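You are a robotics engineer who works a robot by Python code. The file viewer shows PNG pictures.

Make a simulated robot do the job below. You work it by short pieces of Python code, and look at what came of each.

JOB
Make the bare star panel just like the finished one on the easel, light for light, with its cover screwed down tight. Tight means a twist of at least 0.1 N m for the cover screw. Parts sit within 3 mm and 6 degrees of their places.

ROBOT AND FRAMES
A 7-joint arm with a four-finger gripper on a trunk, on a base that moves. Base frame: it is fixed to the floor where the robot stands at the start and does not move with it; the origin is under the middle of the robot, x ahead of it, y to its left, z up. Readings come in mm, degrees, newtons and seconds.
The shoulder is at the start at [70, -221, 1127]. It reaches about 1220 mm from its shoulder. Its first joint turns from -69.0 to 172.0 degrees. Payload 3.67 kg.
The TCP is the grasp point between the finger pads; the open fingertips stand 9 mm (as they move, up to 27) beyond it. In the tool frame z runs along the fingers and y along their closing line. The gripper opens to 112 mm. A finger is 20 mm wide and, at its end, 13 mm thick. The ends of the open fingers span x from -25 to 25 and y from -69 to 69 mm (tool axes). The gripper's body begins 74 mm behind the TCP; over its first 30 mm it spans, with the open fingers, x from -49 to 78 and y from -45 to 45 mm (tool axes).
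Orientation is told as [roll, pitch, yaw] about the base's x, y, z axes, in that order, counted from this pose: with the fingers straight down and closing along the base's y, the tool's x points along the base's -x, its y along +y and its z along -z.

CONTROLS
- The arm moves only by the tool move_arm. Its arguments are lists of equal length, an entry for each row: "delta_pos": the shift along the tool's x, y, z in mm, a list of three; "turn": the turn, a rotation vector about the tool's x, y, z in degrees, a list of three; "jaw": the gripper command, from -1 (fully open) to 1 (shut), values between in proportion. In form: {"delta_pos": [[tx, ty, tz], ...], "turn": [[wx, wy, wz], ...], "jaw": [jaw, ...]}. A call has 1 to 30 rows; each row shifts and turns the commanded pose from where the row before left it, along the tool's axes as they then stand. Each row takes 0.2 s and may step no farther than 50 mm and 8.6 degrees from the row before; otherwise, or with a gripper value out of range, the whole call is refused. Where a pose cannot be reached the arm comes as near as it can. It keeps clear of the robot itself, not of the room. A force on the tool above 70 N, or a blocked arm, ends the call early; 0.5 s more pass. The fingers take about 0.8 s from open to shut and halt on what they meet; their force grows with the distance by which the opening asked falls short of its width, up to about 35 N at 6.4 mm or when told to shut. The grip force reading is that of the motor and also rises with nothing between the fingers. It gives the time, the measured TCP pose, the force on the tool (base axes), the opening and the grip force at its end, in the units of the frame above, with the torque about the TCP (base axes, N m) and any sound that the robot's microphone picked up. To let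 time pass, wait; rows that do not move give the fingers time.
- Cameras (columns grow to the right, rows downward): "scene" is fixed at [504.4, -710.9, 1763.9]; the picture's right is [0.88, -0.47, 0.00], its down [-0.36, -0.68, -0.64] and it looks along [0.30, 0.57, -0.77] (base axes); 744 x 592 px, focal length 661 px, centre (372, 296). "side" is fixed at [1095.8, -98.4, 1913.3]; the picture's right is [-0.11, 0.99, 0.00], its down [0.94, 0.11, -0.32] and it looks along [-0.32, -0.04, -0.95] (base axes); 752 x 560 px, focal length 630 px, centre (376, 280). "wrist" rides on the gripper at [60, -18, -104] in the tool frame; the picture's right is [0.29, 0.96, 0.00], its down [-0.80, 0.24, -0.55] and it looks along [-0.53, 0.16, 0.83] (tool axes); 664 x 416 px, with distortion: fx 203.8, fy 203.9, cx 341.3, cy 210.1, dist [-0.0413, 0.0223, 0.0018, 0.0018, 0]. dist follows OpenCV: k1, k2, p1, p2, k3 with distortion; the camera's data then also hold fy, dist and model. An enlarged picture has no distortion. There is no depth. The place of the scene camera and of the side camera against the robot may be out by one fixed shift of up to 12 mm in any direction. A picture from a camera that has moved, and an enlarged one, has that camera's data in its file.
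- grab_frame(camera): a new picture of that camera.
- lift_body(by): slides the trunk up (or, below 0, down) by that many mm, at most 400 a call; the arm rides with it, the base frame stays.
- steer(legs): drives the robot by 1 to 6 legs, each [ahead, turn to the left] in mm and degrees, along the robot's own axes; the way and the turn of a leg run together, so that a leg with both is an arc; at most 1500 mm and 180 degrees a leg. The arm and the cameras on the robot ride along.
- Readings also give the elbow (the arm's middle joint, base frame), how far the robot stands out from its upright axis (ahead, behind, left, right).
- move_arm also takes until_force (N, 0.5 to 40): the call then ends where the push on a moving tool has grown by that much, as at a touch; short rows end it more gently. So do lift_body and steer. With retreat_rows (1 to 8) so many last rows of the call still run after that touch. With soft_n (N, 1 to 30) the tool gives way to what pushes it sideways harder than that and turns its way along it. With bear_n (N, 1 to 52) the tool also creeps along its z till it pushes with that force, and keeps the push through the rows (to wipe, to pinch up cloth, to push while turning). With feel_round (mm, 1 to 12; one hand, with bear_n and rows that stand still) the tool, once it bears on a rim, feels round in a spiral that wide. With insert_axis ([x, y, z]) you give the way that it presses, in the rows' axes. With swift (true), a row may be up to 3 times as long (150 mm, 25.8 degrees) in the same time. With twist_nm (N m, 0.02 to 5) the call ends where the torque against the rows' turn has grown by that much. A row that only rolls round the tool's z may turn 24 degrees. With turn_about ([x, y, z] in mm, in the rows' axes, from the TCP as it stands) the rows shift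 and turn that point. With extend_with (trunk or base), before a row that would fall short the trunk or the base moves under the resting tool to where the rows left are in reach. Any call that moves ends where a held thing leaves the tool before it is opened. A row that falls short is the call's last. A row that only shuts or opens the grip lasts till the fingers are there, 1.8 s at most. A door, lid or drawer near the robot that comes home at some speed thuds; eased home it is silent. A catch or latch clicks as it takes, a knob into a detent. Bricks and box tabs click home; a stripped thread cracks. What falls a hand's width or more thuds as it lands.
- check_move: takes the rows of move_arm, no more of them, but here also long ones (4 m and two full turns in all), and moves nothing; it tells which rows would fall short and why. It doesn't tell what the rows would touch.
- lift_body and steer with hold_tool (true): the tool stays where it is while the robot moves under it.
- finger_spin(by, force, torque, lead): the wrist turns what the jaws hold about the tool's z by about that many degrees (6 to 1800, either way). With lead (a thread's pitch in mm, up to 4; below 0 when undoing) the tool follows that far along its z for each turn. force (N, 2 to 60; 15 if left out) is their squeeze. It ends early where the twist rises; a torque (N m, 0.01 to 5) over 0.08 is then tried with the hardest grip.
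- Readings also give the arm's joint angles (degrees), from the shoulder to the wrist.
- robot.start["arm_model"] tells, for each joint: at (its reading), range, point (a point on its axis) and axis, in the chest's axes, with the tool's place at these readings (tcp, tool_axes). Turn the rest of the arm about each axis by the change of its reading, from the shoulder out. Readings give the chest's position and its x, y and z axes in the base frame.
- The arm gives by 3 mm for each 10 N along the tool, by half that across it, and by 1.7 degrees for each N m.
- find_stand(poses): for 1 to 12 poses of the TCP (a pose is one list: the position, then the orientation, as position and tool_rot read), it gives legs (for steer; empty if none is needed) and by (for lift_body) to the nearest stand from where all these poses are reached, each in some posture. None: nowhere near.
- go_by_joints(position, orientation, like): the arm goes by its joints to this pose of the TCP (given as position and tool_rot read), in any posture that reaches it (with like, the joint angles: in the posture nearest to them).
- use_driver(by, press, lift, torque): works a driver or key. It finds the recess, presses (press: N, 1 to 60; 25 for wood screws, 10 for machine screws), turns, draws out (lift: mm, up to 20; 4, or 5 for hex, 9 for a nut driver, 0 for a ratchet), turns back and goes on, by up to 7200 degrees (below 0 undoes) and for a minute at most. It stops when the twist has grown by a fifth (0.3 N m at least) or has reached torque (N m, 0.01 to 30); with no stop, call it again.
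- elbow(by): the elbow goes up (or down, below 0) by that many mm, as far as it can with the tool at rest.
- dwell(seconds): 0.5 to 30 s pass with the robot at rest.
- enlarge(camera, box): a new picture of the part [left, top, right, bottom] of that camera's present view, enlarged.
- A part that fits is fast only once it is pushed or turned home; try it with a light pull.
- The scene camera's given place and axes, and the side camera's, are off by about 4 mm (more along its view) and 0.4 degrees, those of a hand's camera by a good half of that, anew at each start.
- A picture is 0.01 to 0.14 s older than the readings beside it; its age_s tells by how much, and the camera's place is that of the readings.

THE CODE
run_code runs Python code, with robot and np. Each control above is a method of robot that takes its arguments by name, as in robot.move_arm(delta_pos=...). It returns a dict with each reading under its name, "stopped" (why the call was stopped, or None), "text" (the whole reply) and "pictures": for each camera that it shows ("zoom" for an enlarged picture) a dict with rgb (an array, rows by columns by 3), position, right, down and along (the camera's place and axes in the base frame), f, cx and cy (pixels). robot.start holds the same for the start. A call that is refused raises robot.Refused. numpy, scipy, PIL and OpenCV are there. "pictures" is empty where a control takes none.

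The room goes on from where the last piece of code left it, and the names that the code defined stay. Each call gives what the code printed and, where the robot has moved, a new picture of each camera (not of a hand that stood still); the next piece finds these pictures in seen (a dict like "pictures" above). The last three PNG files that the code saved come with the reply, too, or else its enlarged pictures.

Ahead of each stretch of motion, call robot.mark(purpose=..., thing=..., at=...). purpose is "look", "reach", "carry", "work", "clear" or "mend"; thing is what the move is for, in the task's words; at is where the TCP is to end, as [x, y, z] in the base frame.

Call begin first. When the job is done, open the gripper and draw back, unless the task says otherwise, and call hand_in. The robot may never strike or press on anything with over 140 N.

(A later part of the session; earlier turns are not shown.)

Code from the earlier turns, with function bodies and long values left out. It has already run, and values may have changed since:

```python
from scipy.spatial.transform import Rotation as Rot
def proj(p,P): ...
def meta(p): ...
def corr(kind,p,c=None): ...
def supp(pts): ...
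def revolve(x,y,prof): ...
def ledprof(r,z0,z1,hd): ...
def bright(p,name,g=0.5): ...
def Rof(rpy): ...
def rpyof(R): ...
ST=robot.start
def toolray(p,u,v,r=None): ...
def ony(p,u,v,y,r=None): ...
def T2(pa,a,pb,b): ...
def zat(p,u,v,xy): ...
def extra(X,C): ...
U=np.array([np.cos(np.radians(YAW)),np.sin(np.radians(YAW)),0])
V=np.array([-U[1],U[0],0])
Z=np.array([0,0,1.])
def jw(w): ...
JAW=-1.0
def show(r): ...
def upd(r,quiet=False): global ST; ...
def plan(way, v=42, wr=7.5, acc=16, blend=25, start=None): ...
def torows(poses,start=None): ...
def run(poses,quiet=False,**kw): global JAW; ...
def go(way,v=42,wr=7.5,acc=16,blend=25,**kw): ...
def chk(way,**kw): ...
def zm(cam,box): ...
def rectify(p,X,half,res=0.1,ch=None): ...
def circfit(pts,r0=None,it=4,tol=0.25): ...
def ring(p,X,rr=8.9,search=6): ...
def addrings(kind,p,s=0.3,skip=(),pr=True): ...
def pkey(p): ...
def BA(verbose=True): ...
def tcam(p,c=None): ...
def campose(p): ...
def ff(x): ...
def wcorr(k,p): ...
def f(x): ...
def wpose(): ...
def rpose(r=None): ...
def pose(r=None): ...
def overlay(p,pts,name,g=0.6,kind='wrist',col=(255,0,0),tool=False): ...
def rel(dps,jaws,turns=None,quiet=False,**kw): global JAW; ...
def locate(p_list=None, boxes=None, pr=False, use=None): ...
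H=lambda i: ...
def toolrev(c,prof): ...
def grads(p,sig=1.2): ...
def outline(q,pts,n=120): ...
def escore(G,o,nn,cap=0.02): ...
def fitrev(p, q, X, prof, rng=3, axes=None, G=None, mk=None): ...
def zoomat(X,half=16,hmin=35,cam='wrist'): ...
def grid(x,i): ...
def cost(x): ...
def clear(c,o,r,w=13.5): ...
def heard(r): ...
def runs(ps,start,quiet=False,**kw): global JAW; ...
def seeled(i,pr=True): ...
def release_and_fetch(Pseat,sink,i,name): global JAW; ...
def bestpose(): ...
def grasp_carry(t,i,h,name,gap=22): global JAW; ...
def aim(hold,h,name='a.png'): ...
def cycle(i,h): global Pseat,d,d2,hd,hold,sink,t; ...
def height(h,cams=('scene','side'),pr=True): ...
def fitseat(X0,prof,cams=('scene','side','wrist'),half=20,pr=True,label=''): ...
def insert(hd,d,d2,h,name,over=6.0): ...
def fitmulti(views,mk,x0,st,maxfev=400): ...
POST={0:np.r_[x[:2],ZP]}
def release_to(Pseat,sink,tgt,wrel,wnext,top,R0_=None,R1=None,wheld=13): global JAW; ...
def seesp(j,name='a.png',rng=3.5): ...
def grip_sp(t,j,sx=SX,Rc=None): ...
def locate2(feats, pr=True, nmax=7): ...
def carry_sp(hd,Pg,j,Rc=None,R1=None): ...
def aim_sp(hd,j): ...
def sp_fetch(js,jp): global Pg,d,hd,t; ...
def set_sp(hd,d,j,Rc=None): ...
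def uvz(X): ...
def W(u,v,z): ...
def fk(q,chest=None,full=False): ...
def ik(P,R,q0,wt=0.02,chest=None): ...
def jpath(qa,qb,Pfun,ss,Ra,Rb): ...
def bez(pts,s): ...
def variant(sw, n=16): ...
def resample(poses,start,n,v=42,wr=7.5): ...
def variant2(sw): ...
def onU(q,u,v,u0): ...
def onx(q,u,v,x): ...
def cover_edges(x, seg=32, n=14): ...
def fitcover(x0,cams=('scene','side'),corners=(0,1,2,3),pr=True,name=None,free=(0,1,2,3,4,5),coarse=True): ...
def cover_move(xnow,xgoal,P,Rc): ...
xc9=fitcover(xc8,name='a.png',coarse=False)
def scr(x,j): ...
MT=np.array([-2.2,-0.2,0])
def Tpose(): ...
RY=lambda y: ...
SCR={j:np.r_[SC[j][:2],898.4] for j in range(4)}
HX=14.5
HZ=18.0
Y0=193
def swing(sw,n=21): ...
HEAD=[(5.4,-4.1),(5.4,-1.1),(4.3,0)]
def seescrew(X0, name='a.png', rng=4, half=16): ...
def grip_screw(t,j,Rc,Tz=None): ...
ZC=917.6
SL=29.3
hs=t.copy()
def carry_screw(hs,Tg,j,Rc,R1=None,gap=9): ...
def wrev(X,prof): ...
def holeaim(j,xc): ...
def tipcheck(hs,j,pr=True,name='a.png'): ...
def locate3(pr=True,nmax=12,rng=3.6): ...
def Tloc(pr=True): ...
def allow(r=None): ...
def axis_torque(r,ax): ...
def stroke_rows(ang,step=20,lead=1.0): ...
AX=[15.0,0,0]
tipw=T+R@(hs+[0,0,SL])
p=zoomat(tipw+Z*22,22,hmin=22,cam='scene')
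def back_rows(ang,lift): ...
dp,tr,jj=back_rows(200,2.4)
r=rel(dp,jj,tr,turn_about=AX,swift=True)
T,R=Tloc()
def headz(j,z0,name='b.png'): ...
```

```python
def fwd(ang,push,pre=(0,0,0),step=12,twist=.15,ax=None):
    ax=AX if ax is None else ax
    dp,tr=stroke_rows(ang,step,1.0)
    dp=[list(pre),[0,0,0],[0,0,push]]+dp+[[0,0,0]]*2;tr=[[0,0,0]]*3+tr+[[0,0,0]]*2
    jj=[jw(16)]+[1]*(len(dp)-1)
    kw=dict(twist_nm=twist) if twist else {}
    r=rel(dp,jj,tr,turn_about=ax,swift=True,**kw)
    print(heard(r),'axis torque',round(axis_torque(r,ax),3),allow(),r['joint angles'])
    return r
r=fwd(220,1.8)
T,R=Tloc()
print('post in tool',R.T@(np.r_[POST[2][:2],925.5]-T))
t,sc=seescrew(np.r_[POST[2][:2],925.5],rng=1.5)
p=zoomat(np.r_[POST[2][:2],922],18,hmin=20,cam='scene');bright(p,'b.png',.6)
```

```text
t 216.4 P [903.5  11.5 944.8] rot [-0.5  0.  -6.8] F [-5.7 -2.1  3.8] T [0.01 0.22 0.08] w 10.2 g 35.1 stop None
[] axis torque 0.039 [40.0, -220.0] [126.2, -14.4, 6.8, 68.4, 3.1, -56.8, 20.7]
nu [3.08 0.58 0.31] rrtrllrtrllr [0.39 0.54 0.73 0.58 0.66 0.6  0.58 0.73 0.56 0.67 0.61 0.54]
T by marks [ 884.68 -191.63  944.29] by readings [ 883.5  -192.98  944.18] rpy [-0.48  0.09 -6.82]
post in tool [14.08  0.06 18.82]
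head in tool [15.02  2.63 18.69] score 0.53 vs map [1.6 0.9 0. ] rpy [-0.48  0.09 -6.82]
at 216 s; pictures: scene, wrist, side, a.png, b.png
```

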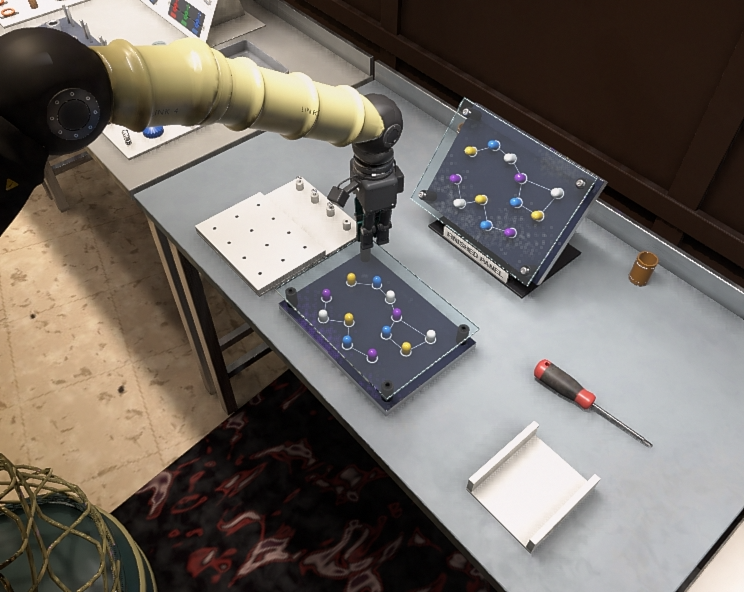

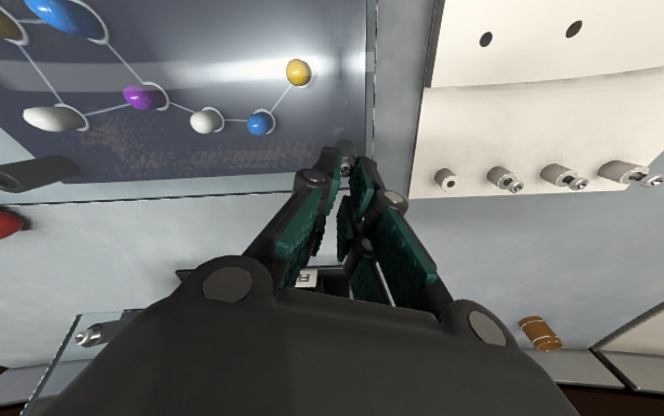

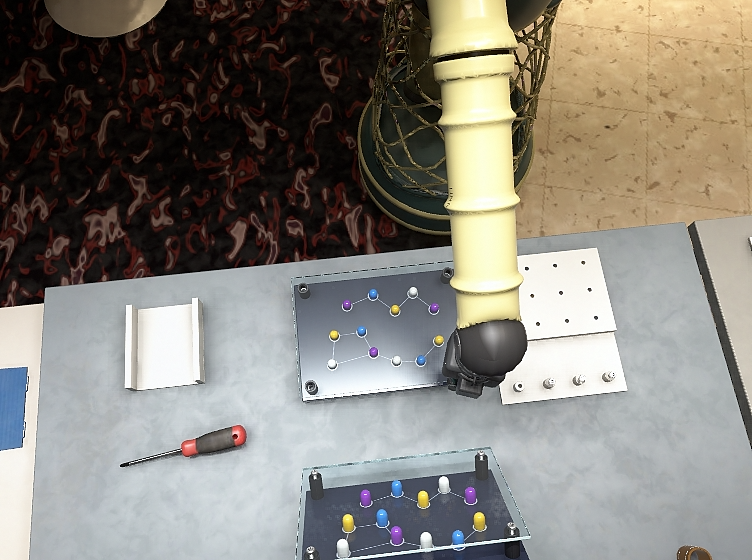

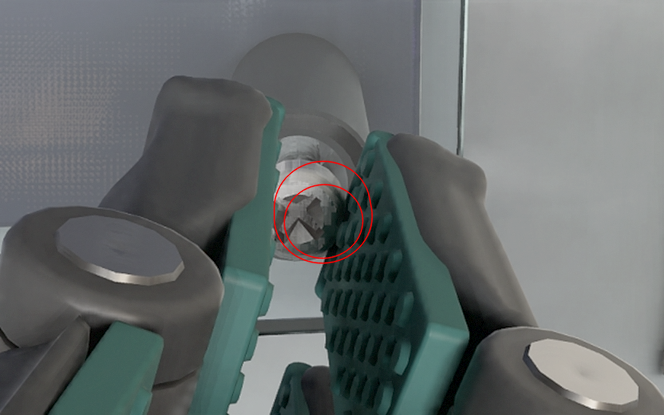

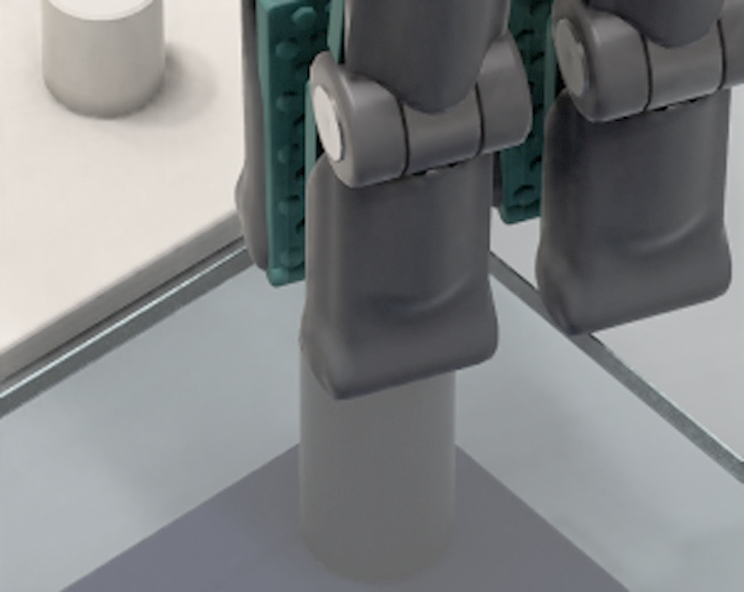

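```python
dp,tr,jj=back_rows(62,1.6)
r=rel(dp,jj,tr,turn_about=AX,swift=True)
T,R=Tloc()
headz(2,925.5)
t,sc=seescrew(np.r_[POST[2][:2],925.5],rng=2.5)
print('post in tool',R.T@(np.r_[POST[2][:2],925.5]-T))
xc10=fitcover(xc9,corners=(0,1,3),coarse=False,free=(0,1,5))
```

```text
t 218.4 P [898.5  28.  943.8] rot [-0.3 -0.1 55.4] F [0.5 0.3 0.9] T [ 0.04  0.   -0.01] w 20.2 g 0.0 stop None
nu [ 0.72 -0.12 -2.31] rrlltttttttt [0.4  0.51 0.75 0.67 0.88 0.88 0.9  0.84 0.9  0.89 0.89 0.89]
T by marks [ 882.43 -175.45  943.  ] by readings [ 882.99 -175.5   942.12] rpy [-0.35 -0.15 55.35]
head top z 924.35 over cover 6.75 0.73
head in tool [16.93 -1.07 16.58] score 0.57 vs map [ 0.6  -0.55  0.  ] rpy [-0.35 -0.15 55.35]
post in tool [15.96 -0.93 17.47]
cover [ 789.06 -308.66  917.21    0.07   -0.02    0.1 ] scores [0.82 0.49 0.86 0.79 0.88 0.85]
at 218 s; pictures: scene, wrist, side, b.png, a.png
```

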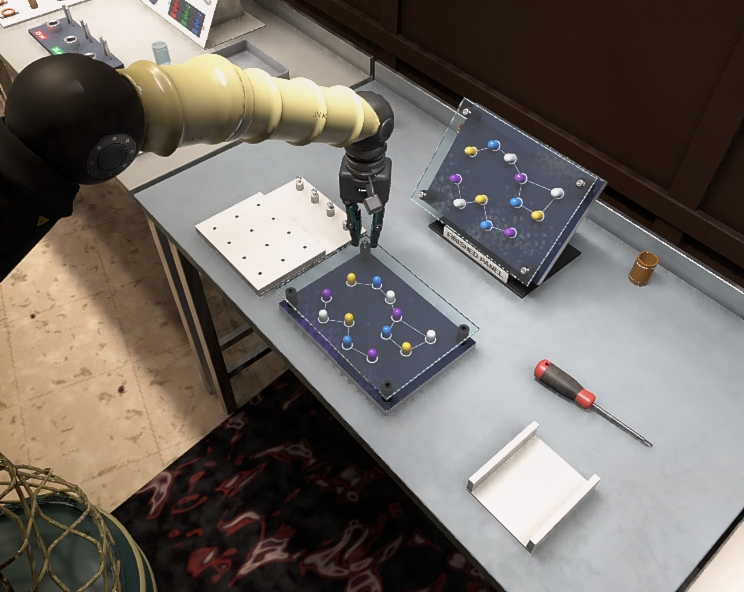

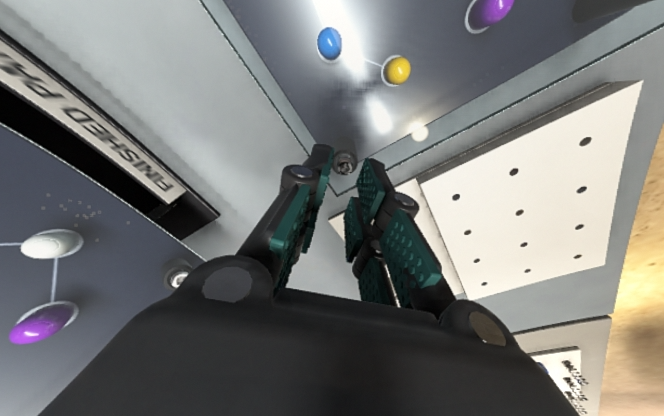

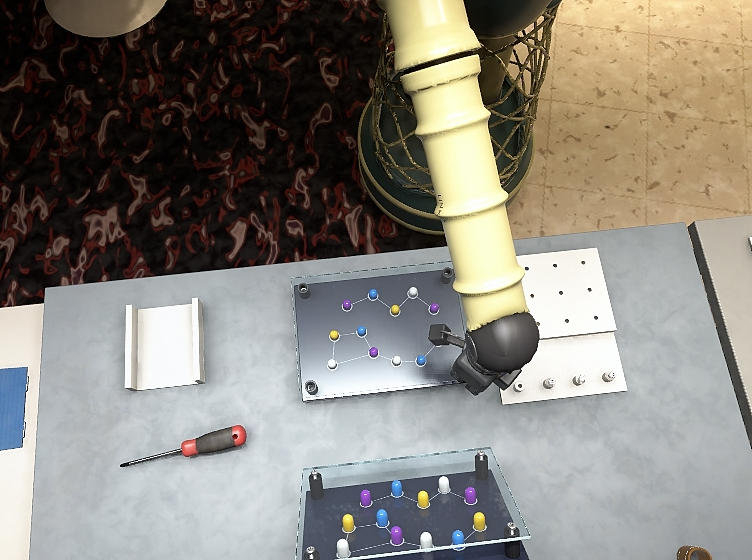

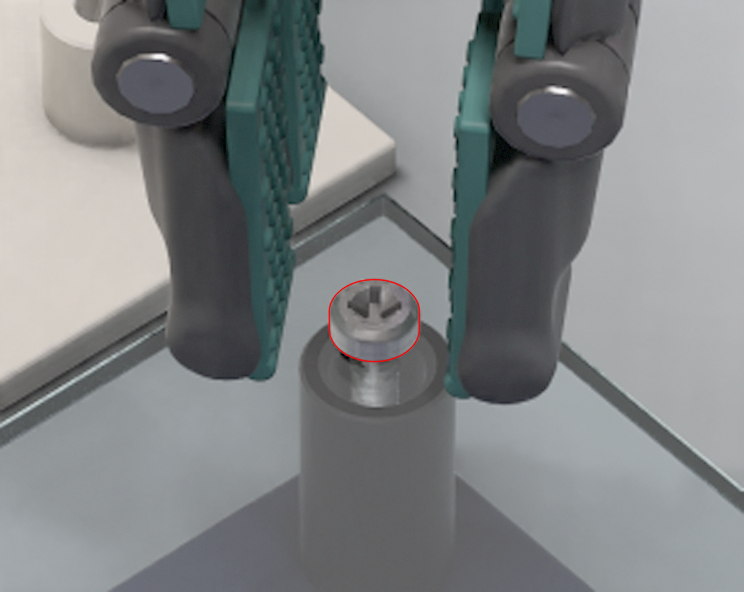

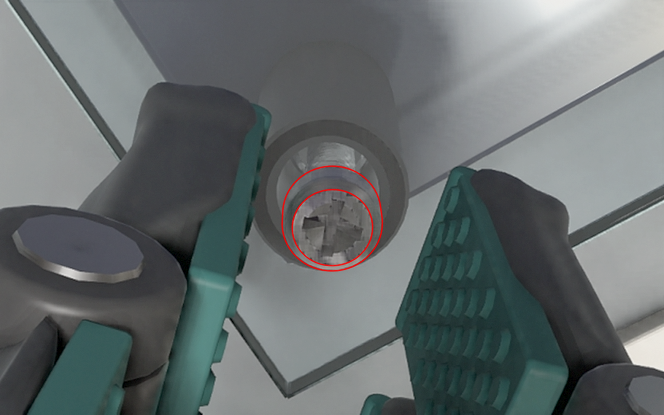

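```python
p=zoomat(np.r_[POST[2][:2],925.5],18,hmin=20,cam='scene');q=corr('scene',p)
for a,y in (((266,379),1),((455,397),-1)):
    X=T+R@np.array([24.3,y*11.2,24]);Xz=zat(q,*a,X);print('tip z',Xz[2],R.T@(Xz-T))
dp,tr=stroke_rows(-158,20,0)
r=rel(dp,jw(20),tr,turn_about=AX,swift=True)
T,R=Tloc(False);pt=R.T@(np.r_[POST[2][:2],924.3]-T);print('post in tool',pt,'T z',T[2])
t,sc=seescrew(np.r_[POST[2][:2],924.3],rng=2.5,name='c.png')
r=fwd(220,1.2,pre=(pt[0]-15,pt[1],0))
T,R=Tloc(False);pt=R.T@(np.r_[POST[2][:2],924.3]-T);print('post in tool',pt,'T z',T[2])
dp,tr,jj=back_rows(62,1.5)
r=rel(dp,jj,tr,turn_about=AX,swift=True)
T,R=Tloc(False)
z=headz(2,924)
t,sc=seescrew(np.r_[POST[2][:2],z],rng=2.5)
print('post in tool',R.T@(np.r_[POST[2][:2],z]-T),'T z',T[2])
```

```text
tip z 918.5718069591569 [24.28 11.08 24.3 ]
tip z 918.3934004885826 [ 24.24 -11.7   24.62]
t 220.7 P [878.3   4.8 943.7] rot [   0.4    0.3 -146.9] F [0.6 0.  0.1] T [0.02 0.02 0.02] w 19.8 g 0.1 stop None
post in tool [15.74  0.26 18.71] T z 942.9165460174949
head in tool [15.14  0.04 18.12] score 0.74 vs map [0.8  0.55 0.  ] rpy [   0.36    0.31 -146.84]
t 226.3 P [903.5  12.2 944. ] rot [-0.4  0.2 -7.1] F [-8.3 -2.3  2.4] T [0.02 0.23 0.08] w 10.4 g 34.9 stop None
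[] axis torque 0.03 [40.0, -220.0] [126.0, -13.9, 7.5, 68.5, 2.1, -56.7, 21.6]
post in tool [13.68  0.3  18.9 ] T z 943.1443678551476
t 228.5 P [900.2  26.7 943.5] rot [-0.4  0.2 55.1] F [ 0.9 -0.1  0.6] T [-0.04 -0.02 -0.01] w 20.3 g 0.1 stop None
head top z 923.7 over cover 6.1 0.7
head in tool [16.37  0.75 18.85] score 0.61 vs map [ 0.35 -0.4   0.  ] rpy [-0.3   0.19 55.1 ]
post in tool [15.77  0.81 19.58] T z 943.2280968588399
at 228 s; pictures: scene, wrist, side, c.png, b.png, a.png
```

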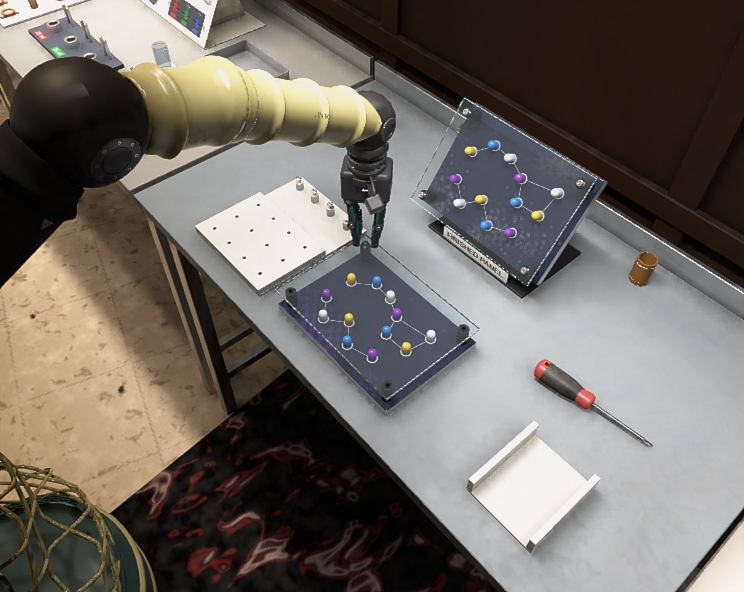

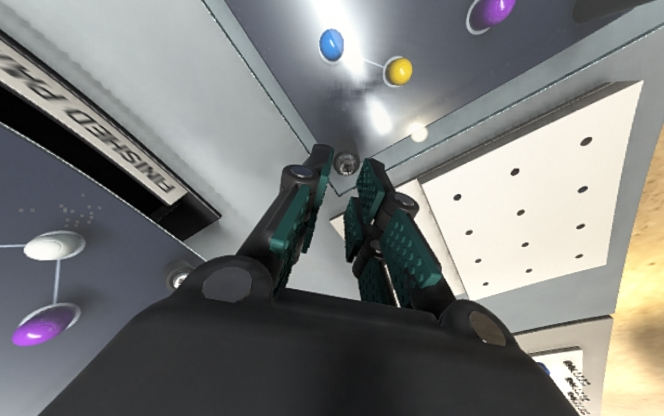

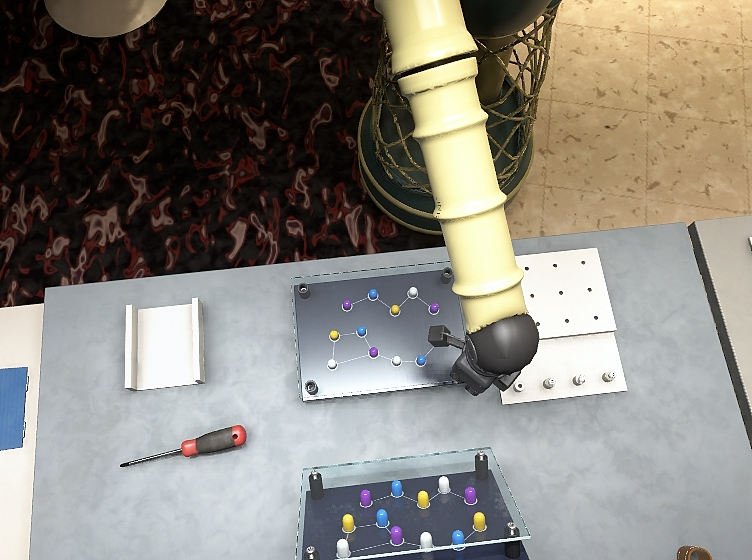

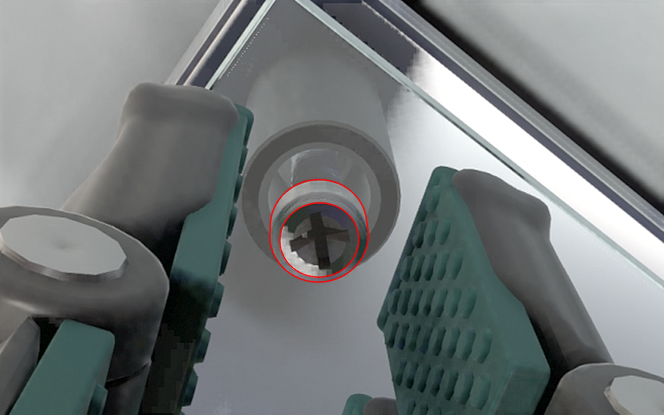

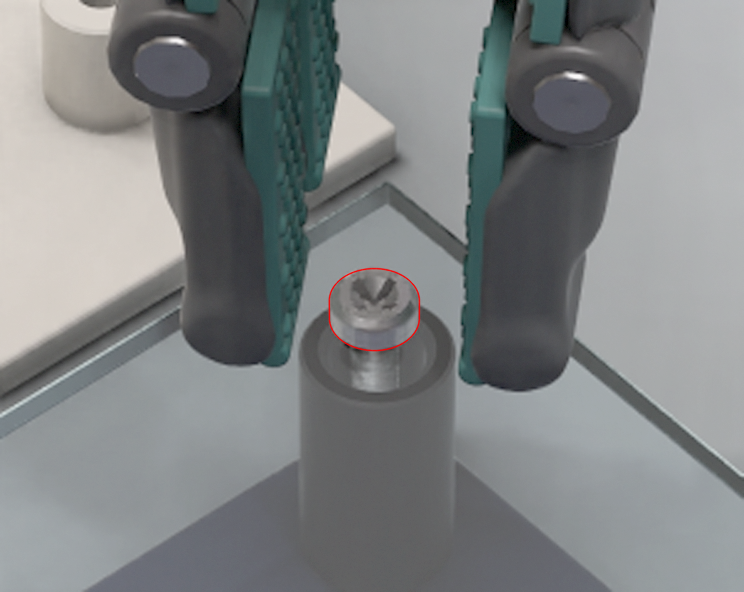

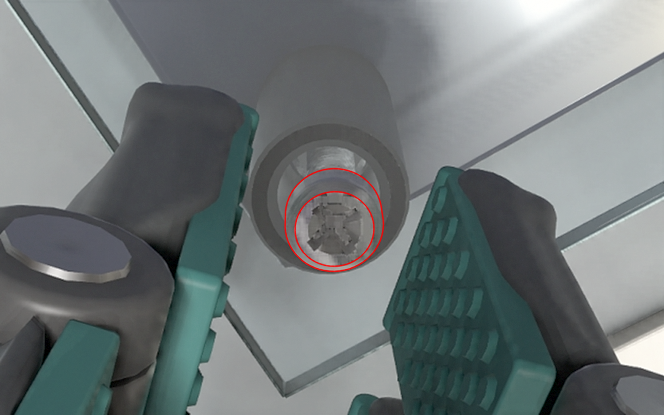

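```python
def leave_to(T,R,tgt,R1,wnext=22,top=985):
    global JAW
    Rc0=RY(rpyof(R)[2])
    ps=plan([(T+Z*22,Rc0,None),(np.r_[T[:2],top]*.75+np.r_[tgt[:2],top]*.25,Rc0@Rot.from_rotvec(Rot.from_matrix(Rc0.T@R1).as_rotvec()*.25).as_matrix(),None),(np.r_[tgt[:2],top-10],R1,jw(wnext)),(tgt,R1,None)],start=(T,R),v=42,wr=8.4,acc=14,blend=16)
    return ps
def fetch_screw(js,T,R):
    hov=SCR[js]-RY(Y0)@[HX,0,HZ]+Z*14
    ps=leave_to(T,R,hov,RY(Y0))
    print(len(ps),robot.check_move(**torows(ps[:30],(T,R)))['text'])
    robot.mark(purpose='reach',thing='cover screw',at=(hov-Z*14).tolist())
    r=runs(ps,(T,R));assert r['stopped'] is None
    T,R=Tloc()
    t,sc=seescrew(SCR[js],name='c.png');assert sc>.6
    return t,T
t,T=fetch_screw(1,T,R)
xc9=fitcover(xc9,coarse=False,free=(0,1,5),name='a.png')
print([uvz(cover_edges(xc9)[j][3]-POST[j])[:2] for j in range(4)])
```

```text
21 every row is in reach
t 233.1 P [876.1 157.  931.3] rot [   0.1    0.1 -167.2] F [0.  0.3 0.1] T [0.   0.02 0.  ] w 21.5 g 0.1 stop None
nu [-0.56 -0.17 -1.17] tsr [0.86 0.5  0.39]
T by marks [888.88 -42.83 930.7 ] by readings [890.82 -44.05 930.21] rpy [   0.16    0.12 -167.12]
head in tool [15.23  1.2  31.84] score 0.84 vs map [1.9  1.05 0.  ] rpy [   0.16    0.12 -167.12]
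cover [ 789.   -309.02  917.21    0.07   -0.02    0.06] scores [0.81 0.83 0.81 0.85 0.86 0.81 0.83 0.83]
[array([-0.66, -0.07]), array([-0.28, -0.13]), array([-0.5 ,  0.01]), array([ 0.11, -0.33])]
at 233 s; pictures: scene, wrist, side, c.png, a.png
```

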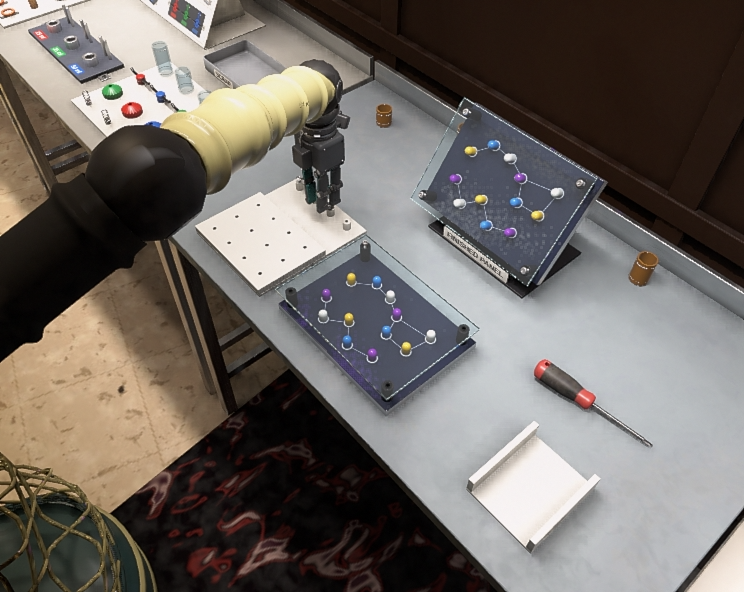

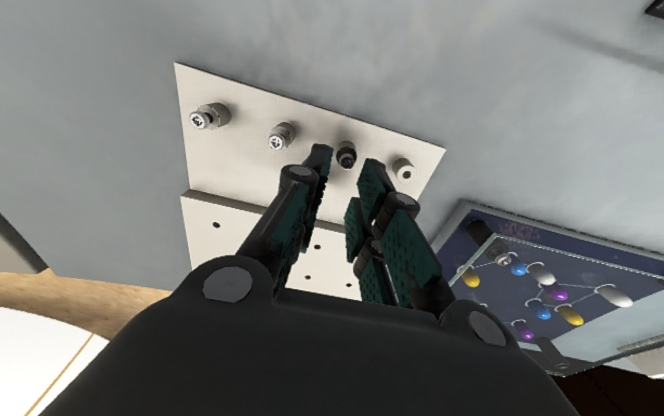

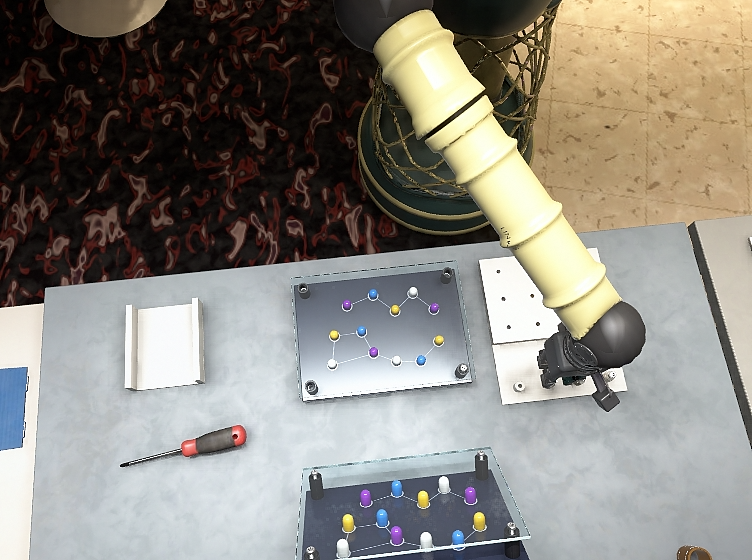

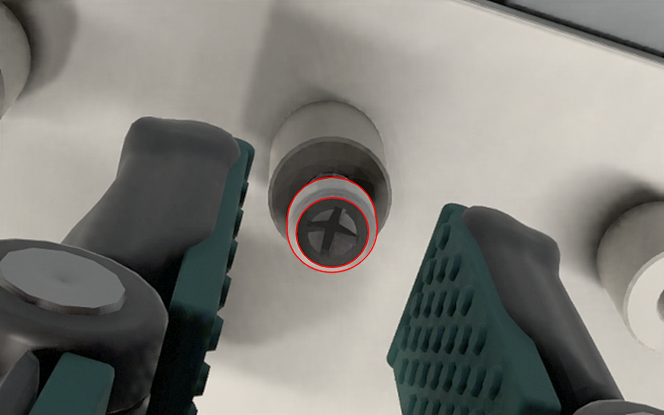

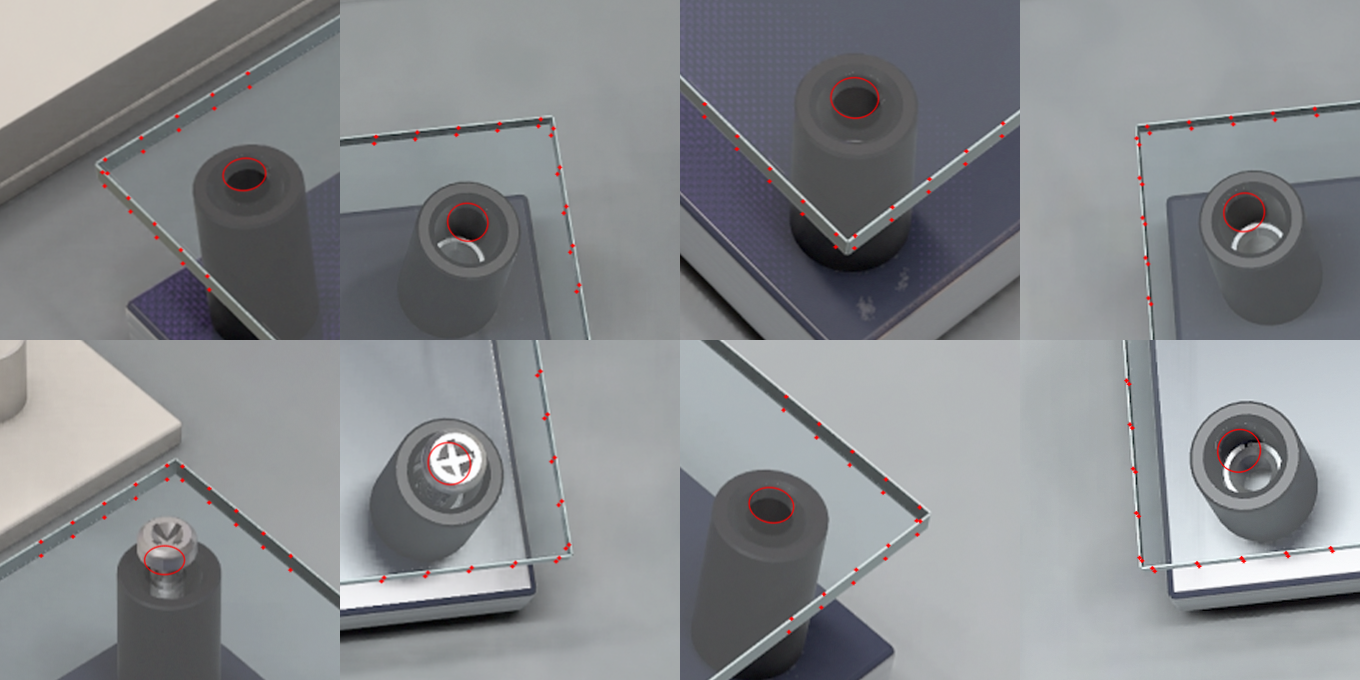

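```python
HX=15.0
def take_screw(t,T,js,jp):
    Tg=grip_screw(t,js,RY(Y0),(T[2]+Tpose()[0][2])/2)
    assert 9.5<ST['gripper_width']<11.5
    T,R=Tloc(False);Tz=(T[2]+Tpose()[0][2]+Tg[2])/3
    hs=np.array([HX,0,Tz-SCR[js][2]])
    p=zoomat(SCR[js]-Z*6,16)
    hc,sc=fitrev(p,tcam(p),hs+MT,None,rng=1.6,axes=[[1,0,0]],mk=lambda X:toolrev(X,HEAD));hs=hc-MT
    overlay(p,[toolrev(hc,HEAD)],'c.png',tool=True);print('held',hs,round(sc,2))
    r=carry_screw(hs,Tg,jp,RY(Y0),gap=5);print(allow())
    T,R,tipw=tipcheck(hs,jp)
    return hs,T,R,tipw
hs,T,R,tipw=take_screw(t,T,1,1)
```

```text
t 234.4 P [876.9 157.2 918. ] rot [   0.1    0.1 -167.2] F [ 0.6  0.4 -0.5] T [ 0.01 -0.03  0.  ] w 10.3 g 34.8 stop None
held [15.   0.  18.5] 0.58
t 239.2 P [ 771.3 -264.1  968.1] rot [   0.1    0.  -167.2] F [0.5 0.2 0.4] T [ 0.01  0.01 -0.01] w 10.3 g 34.8 stop None
[300.0, -20.0]
tip-aim [0.15 0.45 3.18] hole-post [-0.28 -0.13] rpy [  -0.05    0.21 -167.12]
at 239 s; pictures: scene, wrist, side, c.png, a.png, b.png
```

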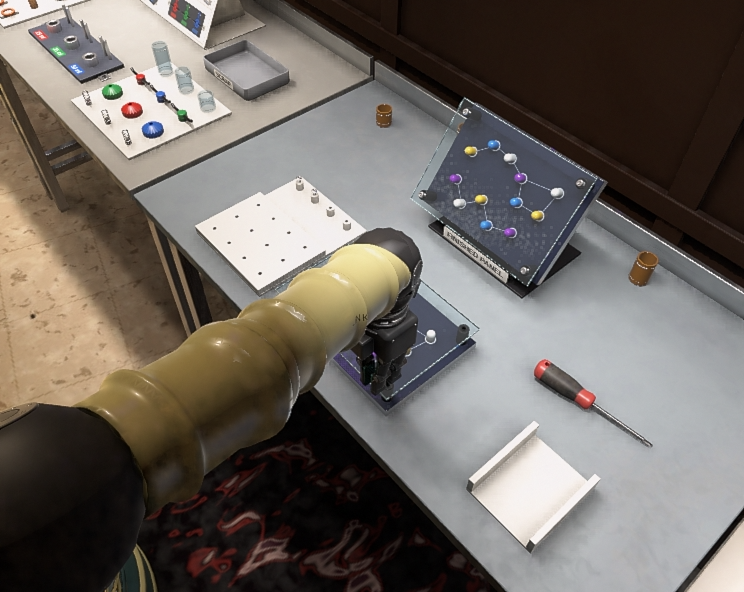

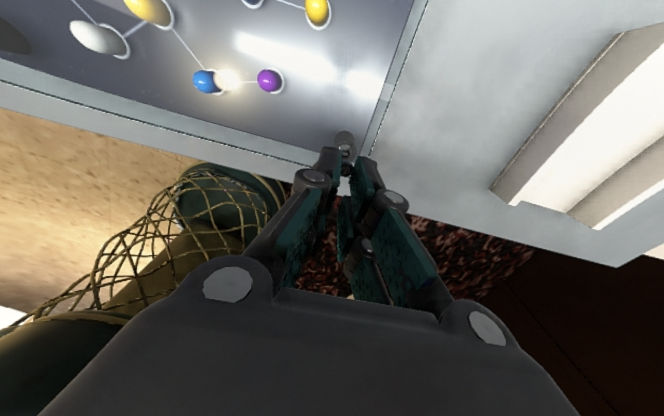

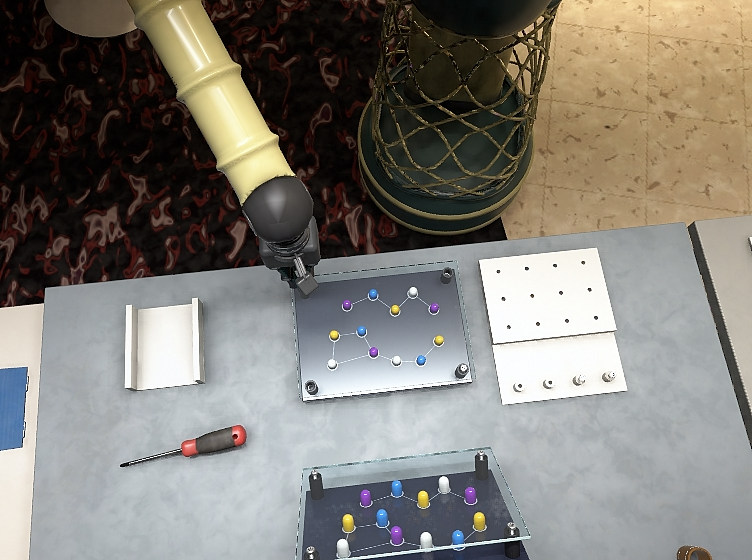

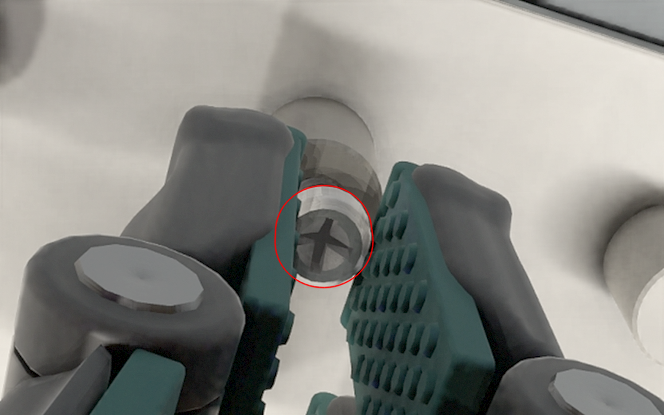

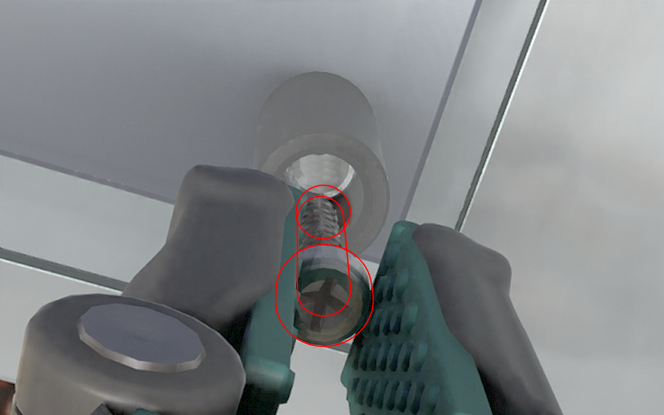

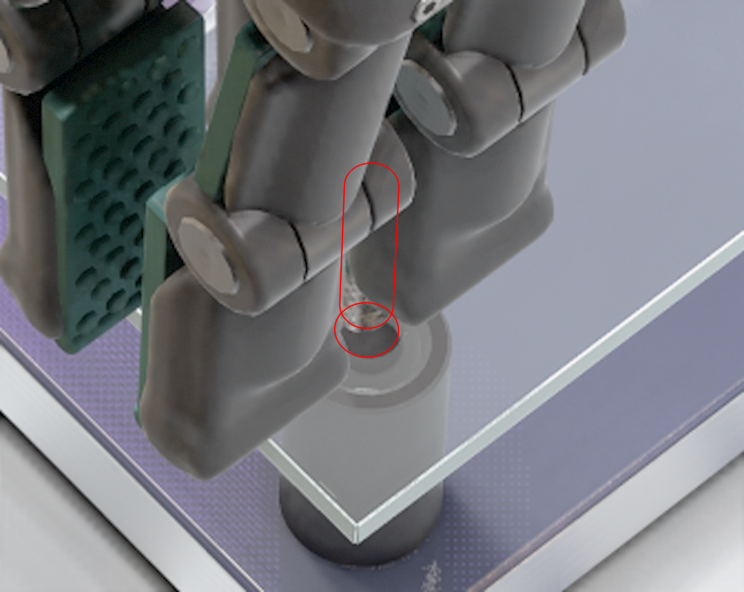

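```python
def feed(hs,tipw,j,cor=(0,0)):
    Rc=RY(Y0);d=holeaim(j,xc9)-tipw+U*cor[0]+V*cor[1]
    tot=tipw[2]-897.2+2.0
    st=np.array([1,1.8,3,4,4,4,3,2,1.5,1,.7]);st=st/st.sum()*tot
    dl=Rc.T@np.r_[d[:2],0]
    robot.mark(purpose='carry',thing='cover screw',at=(np.r_[POST[j][:2],897]-Rc@(hs+[0,0,SL])).tolist())
    r=rel([np.array([0,0,s])+(dl if i==0 else 0) for i,s in enumerate(st)]+[[0,0,0]]*2,1,until_force=10);print(heard(r))
    T,R=Tloc(False);tipw=T+R@(hs+[0,0,SL]);print('tip',uvz(tipw-POST[j]),tipw[2],'T z',T[2],Tpose()[0][2])
    p=zoomat(T+R@hs-Z*5,16);overlay(p,[toolrev(hs+MT,HEAD)],'a.png',tool=True)
    return T,R,tipw
T,R,tipw=feed(hs,tipw,1,(0,-.2))
dp,tr=stroke_rows(280,12)
print(robot.check_move(delta_pos=dp,turn=tr,jaw=[1]*len(dp))['text'])
```

```text
t 242.0 P [ 769.9 -264.1  945.6] rot [   0.1    0.2 -167.2] F [-0.9  0.7  2.6] T [ 0.03 -0.04  0.02] w 10.3 g 35.4 stop None
[]
tip [-0.74  0.07 17.44] 897.8486386215496 T z 945.5926388064472 944.8462534073094
every row is in reach
at 242 s; pictures: scene, wrist, side, a.png
```

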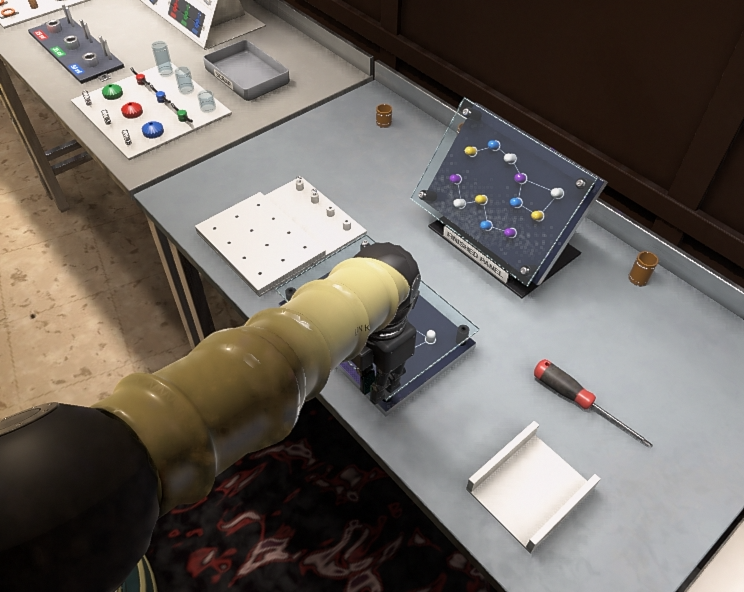

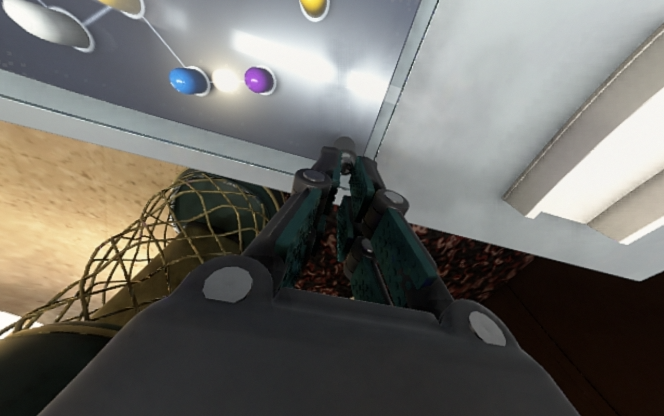

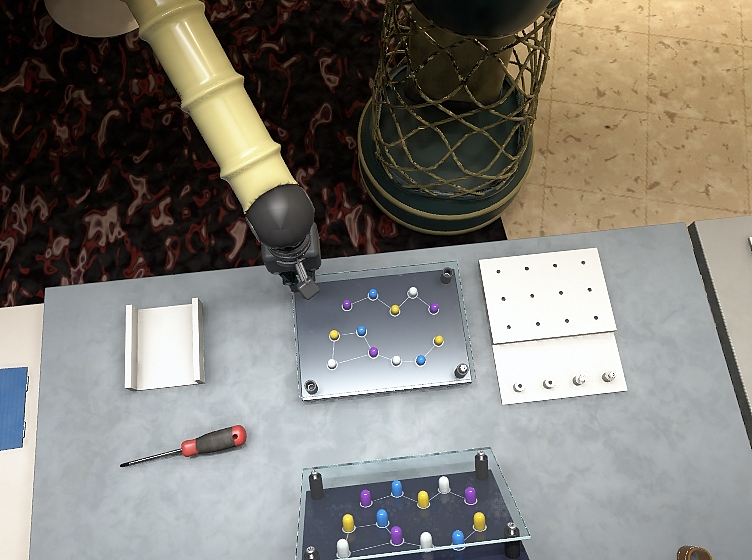

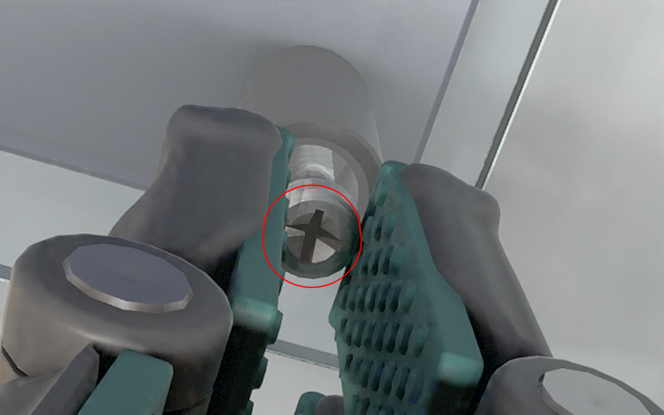

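```python
def turn(ang,push=0,pre=(0,0,0),step=12,twist=.15,ax=None,close=False):
    ax=AX if ax is None else ax
    dp,tr=stroke_rows(ang,step,1.0)
    head=[list(pre),[0,0,0],[0,0,push]] if close else [[pre[0],pre[1],push]]
    dp=head+dp+[[0,0,0]]*2;tr=[[0,0,0]]*len(head)+tr+[[0,0,0]]*2
    jj=([jw(16)] if close else [1])+[1]*(len(dp)-1)
    kw=dict(twist_nm=twist) if twist else {}
    r=rel(dp,jj,tr,turn_about=list(map(float,ax)),swift=True,**kw)
    print(heard(r),'axis torque',round(axis_torque(r,ax),3),allow(),r['joint angles'])
    return r
def yawnow():
    return rpose()[1],float(ST['tool_rot'][2])
def release_back(ang,ax=None,extra=0):
    ax=AX if ax is None else ax
    lift=float(np.clip(ST['wrist_force'][2]*.42,-1,3.5))+extra
    dp,tr,jj=back_rows(ang,lift)
    return rel(dp,jj,tr,turn_about=list(map(float,ax)),swift=True)
robot.mark(purpose='work',thing='cover screw',at=(np.r_[POST[1][:2],944.5]-RY(Y0-270)@[15,0,0]).tolist())
r=turn(270,push=1.2,pre=(0.3,0,0),ax=[15.3,0,0])
T,R=Tloc(False);print('T z',T[2],'post in tool',R.T@(np.r_[POST[1][:2],926]-T))
p=zoomat(T+R@hs-Z*5,16);overlay(p,[toolrev(hs+MT,HEAD)],'c.png',tool=True)
r=release_back(150,ax=[15.3,0,0])
T,R=Tloc(False)
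z=headz(1,925)
t,sc=seescrew(np.r_[POST[1][:2],z],rng=2.5)
print('post in tool',R.T@(np.r_[POST[1][:2],z]-T),'T z',T[2])
```

```text
t 247.5 P [ 788.8 -275.6  945.8] rot [  0.3   0.3 -77.2] F [-1.3 -2.4  5.4] T [ 0.    0.02 -0.01] w 10.3 g 34.8 stop None
[] axis torque -0.038 [50.0, -290.0] [137.1, -8.4, -14.6, 96.6, 23.6, -44.5, 54.6]
T z 944.0748038207055 post in tool [15.14  0.1  18.14]
t 250.6 P [ 789.3 -245.1  946.1] rot [-0.2 -0.1 73. ] F [-0.4 -0.7  0.4] T [-0.02  0.04 -0.02] w 19.5 g 0.0 stop None
head top z 924.15 over cover 6.55 0.66
head in tool [15.83  0.33 21.49] score 0.73 vs map [0.35 1.   0.  ] rpy [-0.16 -0.04 73.05]
post in tool [17.19  0.11 20.76] T z 944.9207000049389
at 251 s; pictures: scene, wrist, side, c.png, b.png, a.png
```

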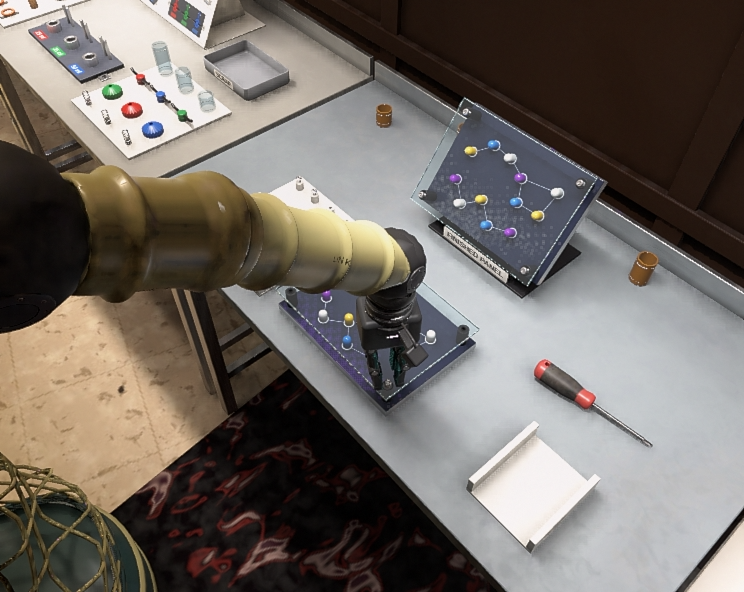

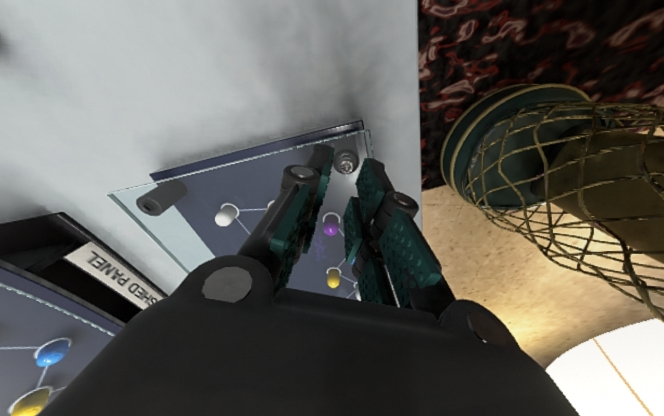

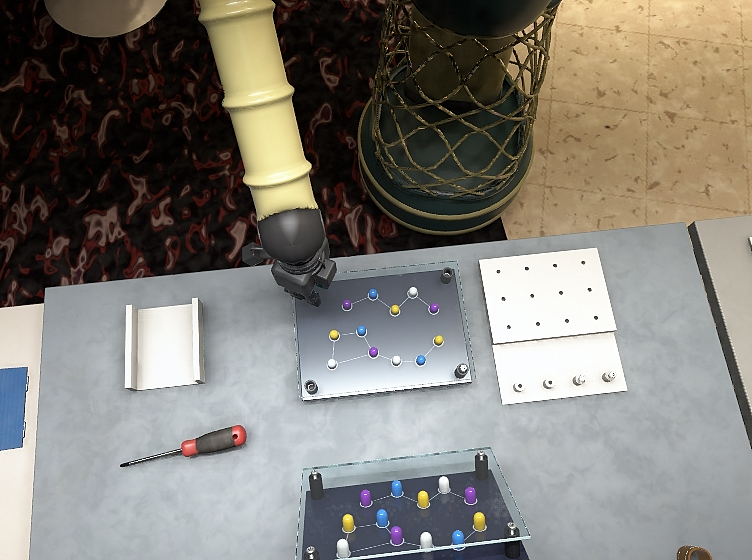

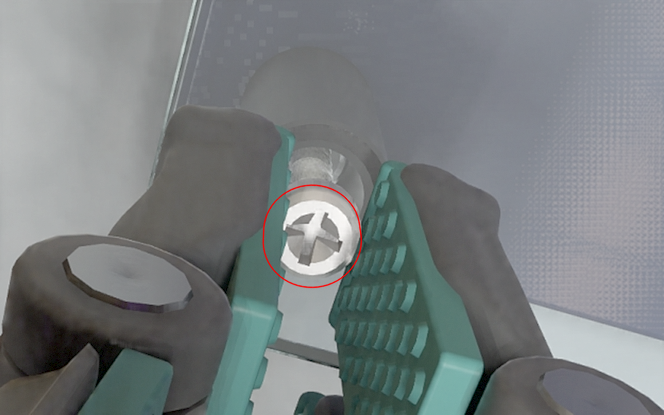

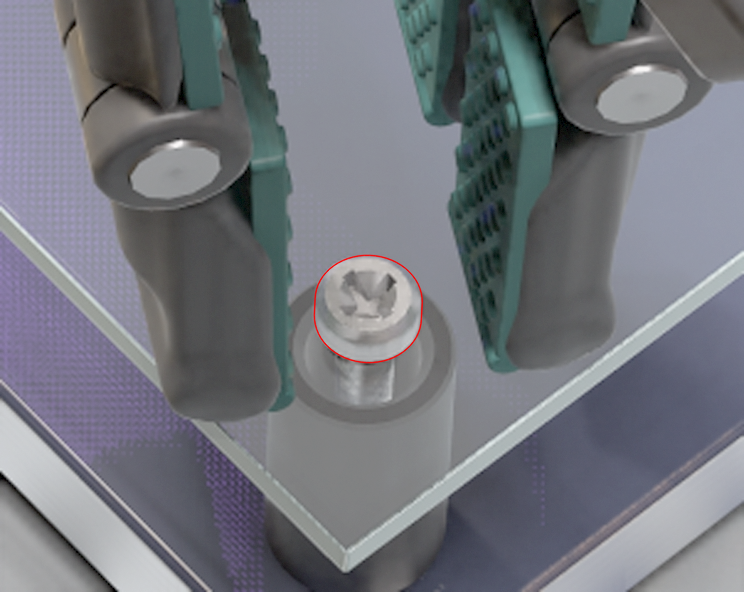

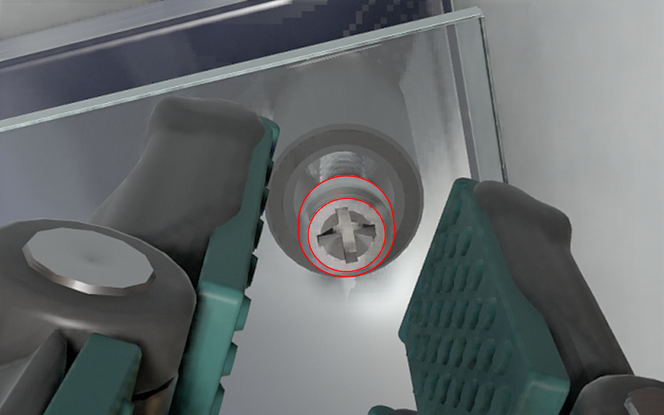

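```python
def centre(j,zhead,name='c.png',Tz=None):
    # head's place in the tool, by direct sight at a known depth
    T,R=Tloc(False);Tz=(T[2]*2+Tpose()[0][2])/3
    t0=np.array([15,0,Tz-zhead]);p=zoomat(T+R@t0-Z*5,16);G=grads(p);qt=tcam(p);t=t0+MT
    for rng,st in ((3.5,.2),(.3,.05)):
        g=np.arange(-rng,rng+1e-6,st);D=np.stack(np.meshgrid(g,g),-1).reshape(-1,2);tot=0
        for prof in (HEAD,[(4.3,0)]):
            pts=toolrev(t,prof);o,nn=outline(qt,pts,60);c0=pts.mean(0);J=np.array([proj(qt,c0+a)-proj(qt,c0) for a in np.eye(3)[:2]])
            tot=tot+escore(G,o[None]+(D@J)[:,None],nn[None])/2
        k=tot.argmax();t=t+np.r_[D[k],0]
    if name: overlay(p,[toolrev(t,HEAD),toolrev(t,[(4.3,0)])],name,tool=True,g=.7)
    pt=R.T@(np.r_[POST[j][:2],zhead]-T)
    print('head',t-MT,round(tot[k],2),'post by marks',pt,'T z',round(Tz,2),'rpy',rpyof(R))
    return t-MT,Tz,tot[k]
dp,tr=stroke_rows(-130,20,0);dp[0]=[.8,0,0]
r=rel(dp,jw(20),tr,turn_about=AX,swift=True)
t,Tz,sc=centre(1,925.3)
assert sc>.55 and abs(t[0]-15)<2.5 and abs(t[1])<2.5
r=turn(285,push=1.2,pre=(t[0]-15,t[1],Tz-943.6),close=True)
T,R=Tloc(False);print('T z',T[2])
r=release_back(155)
z=headz(1,924)
t,Tz,sc=centre(1,924.5,'a.png')
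```

```text
t 252.7 P [ 770.4 -266.6  946.3] rot [  -0.1    0.2 -157.2] F [-0.2 -0.6 -0.3] T [-0.02  0.02  0.03] w 19.5 g 0.1 stop None
head [15.15 -0.15 20.51] 0.65 post by marks [15.17  0.13 20.53] T z 945.81 rpy [   0.03    0.27 -157.16]
t 259.0 P [ 786.4 -275.3  943.3] rot [  0.1   0.3 -82.3] F [-1.8 -2.1  2.6] T [-0.02  0.04 -0.01] w 10.9 g 35.5 stop None
[] axis torque -0.041 [40.0, -290.0] [136.9, -8.9, -15.0, 96.8, 24.4, -44.5, 59.3]
T z 943.0074996498319
t 262.5 P [ 788.5 -245.4  943.7] rot [-0.2  0.1 72.9] F [ 0.7 -0.7 -0.4] T [ 0.01 -0.01  0.01] w 20.3 g 0.0 stop None
head top z 923.2 over cover 5.6 0.66
head [15.2  -0.15 18.12] 0.72 post by marks [15.54 -0.07 18.05] T z 942.62 rpy [-0.24  0.19 72.97]
at 263 s; pictures: scene, wrist, side, c.png, b.png, a.png
```

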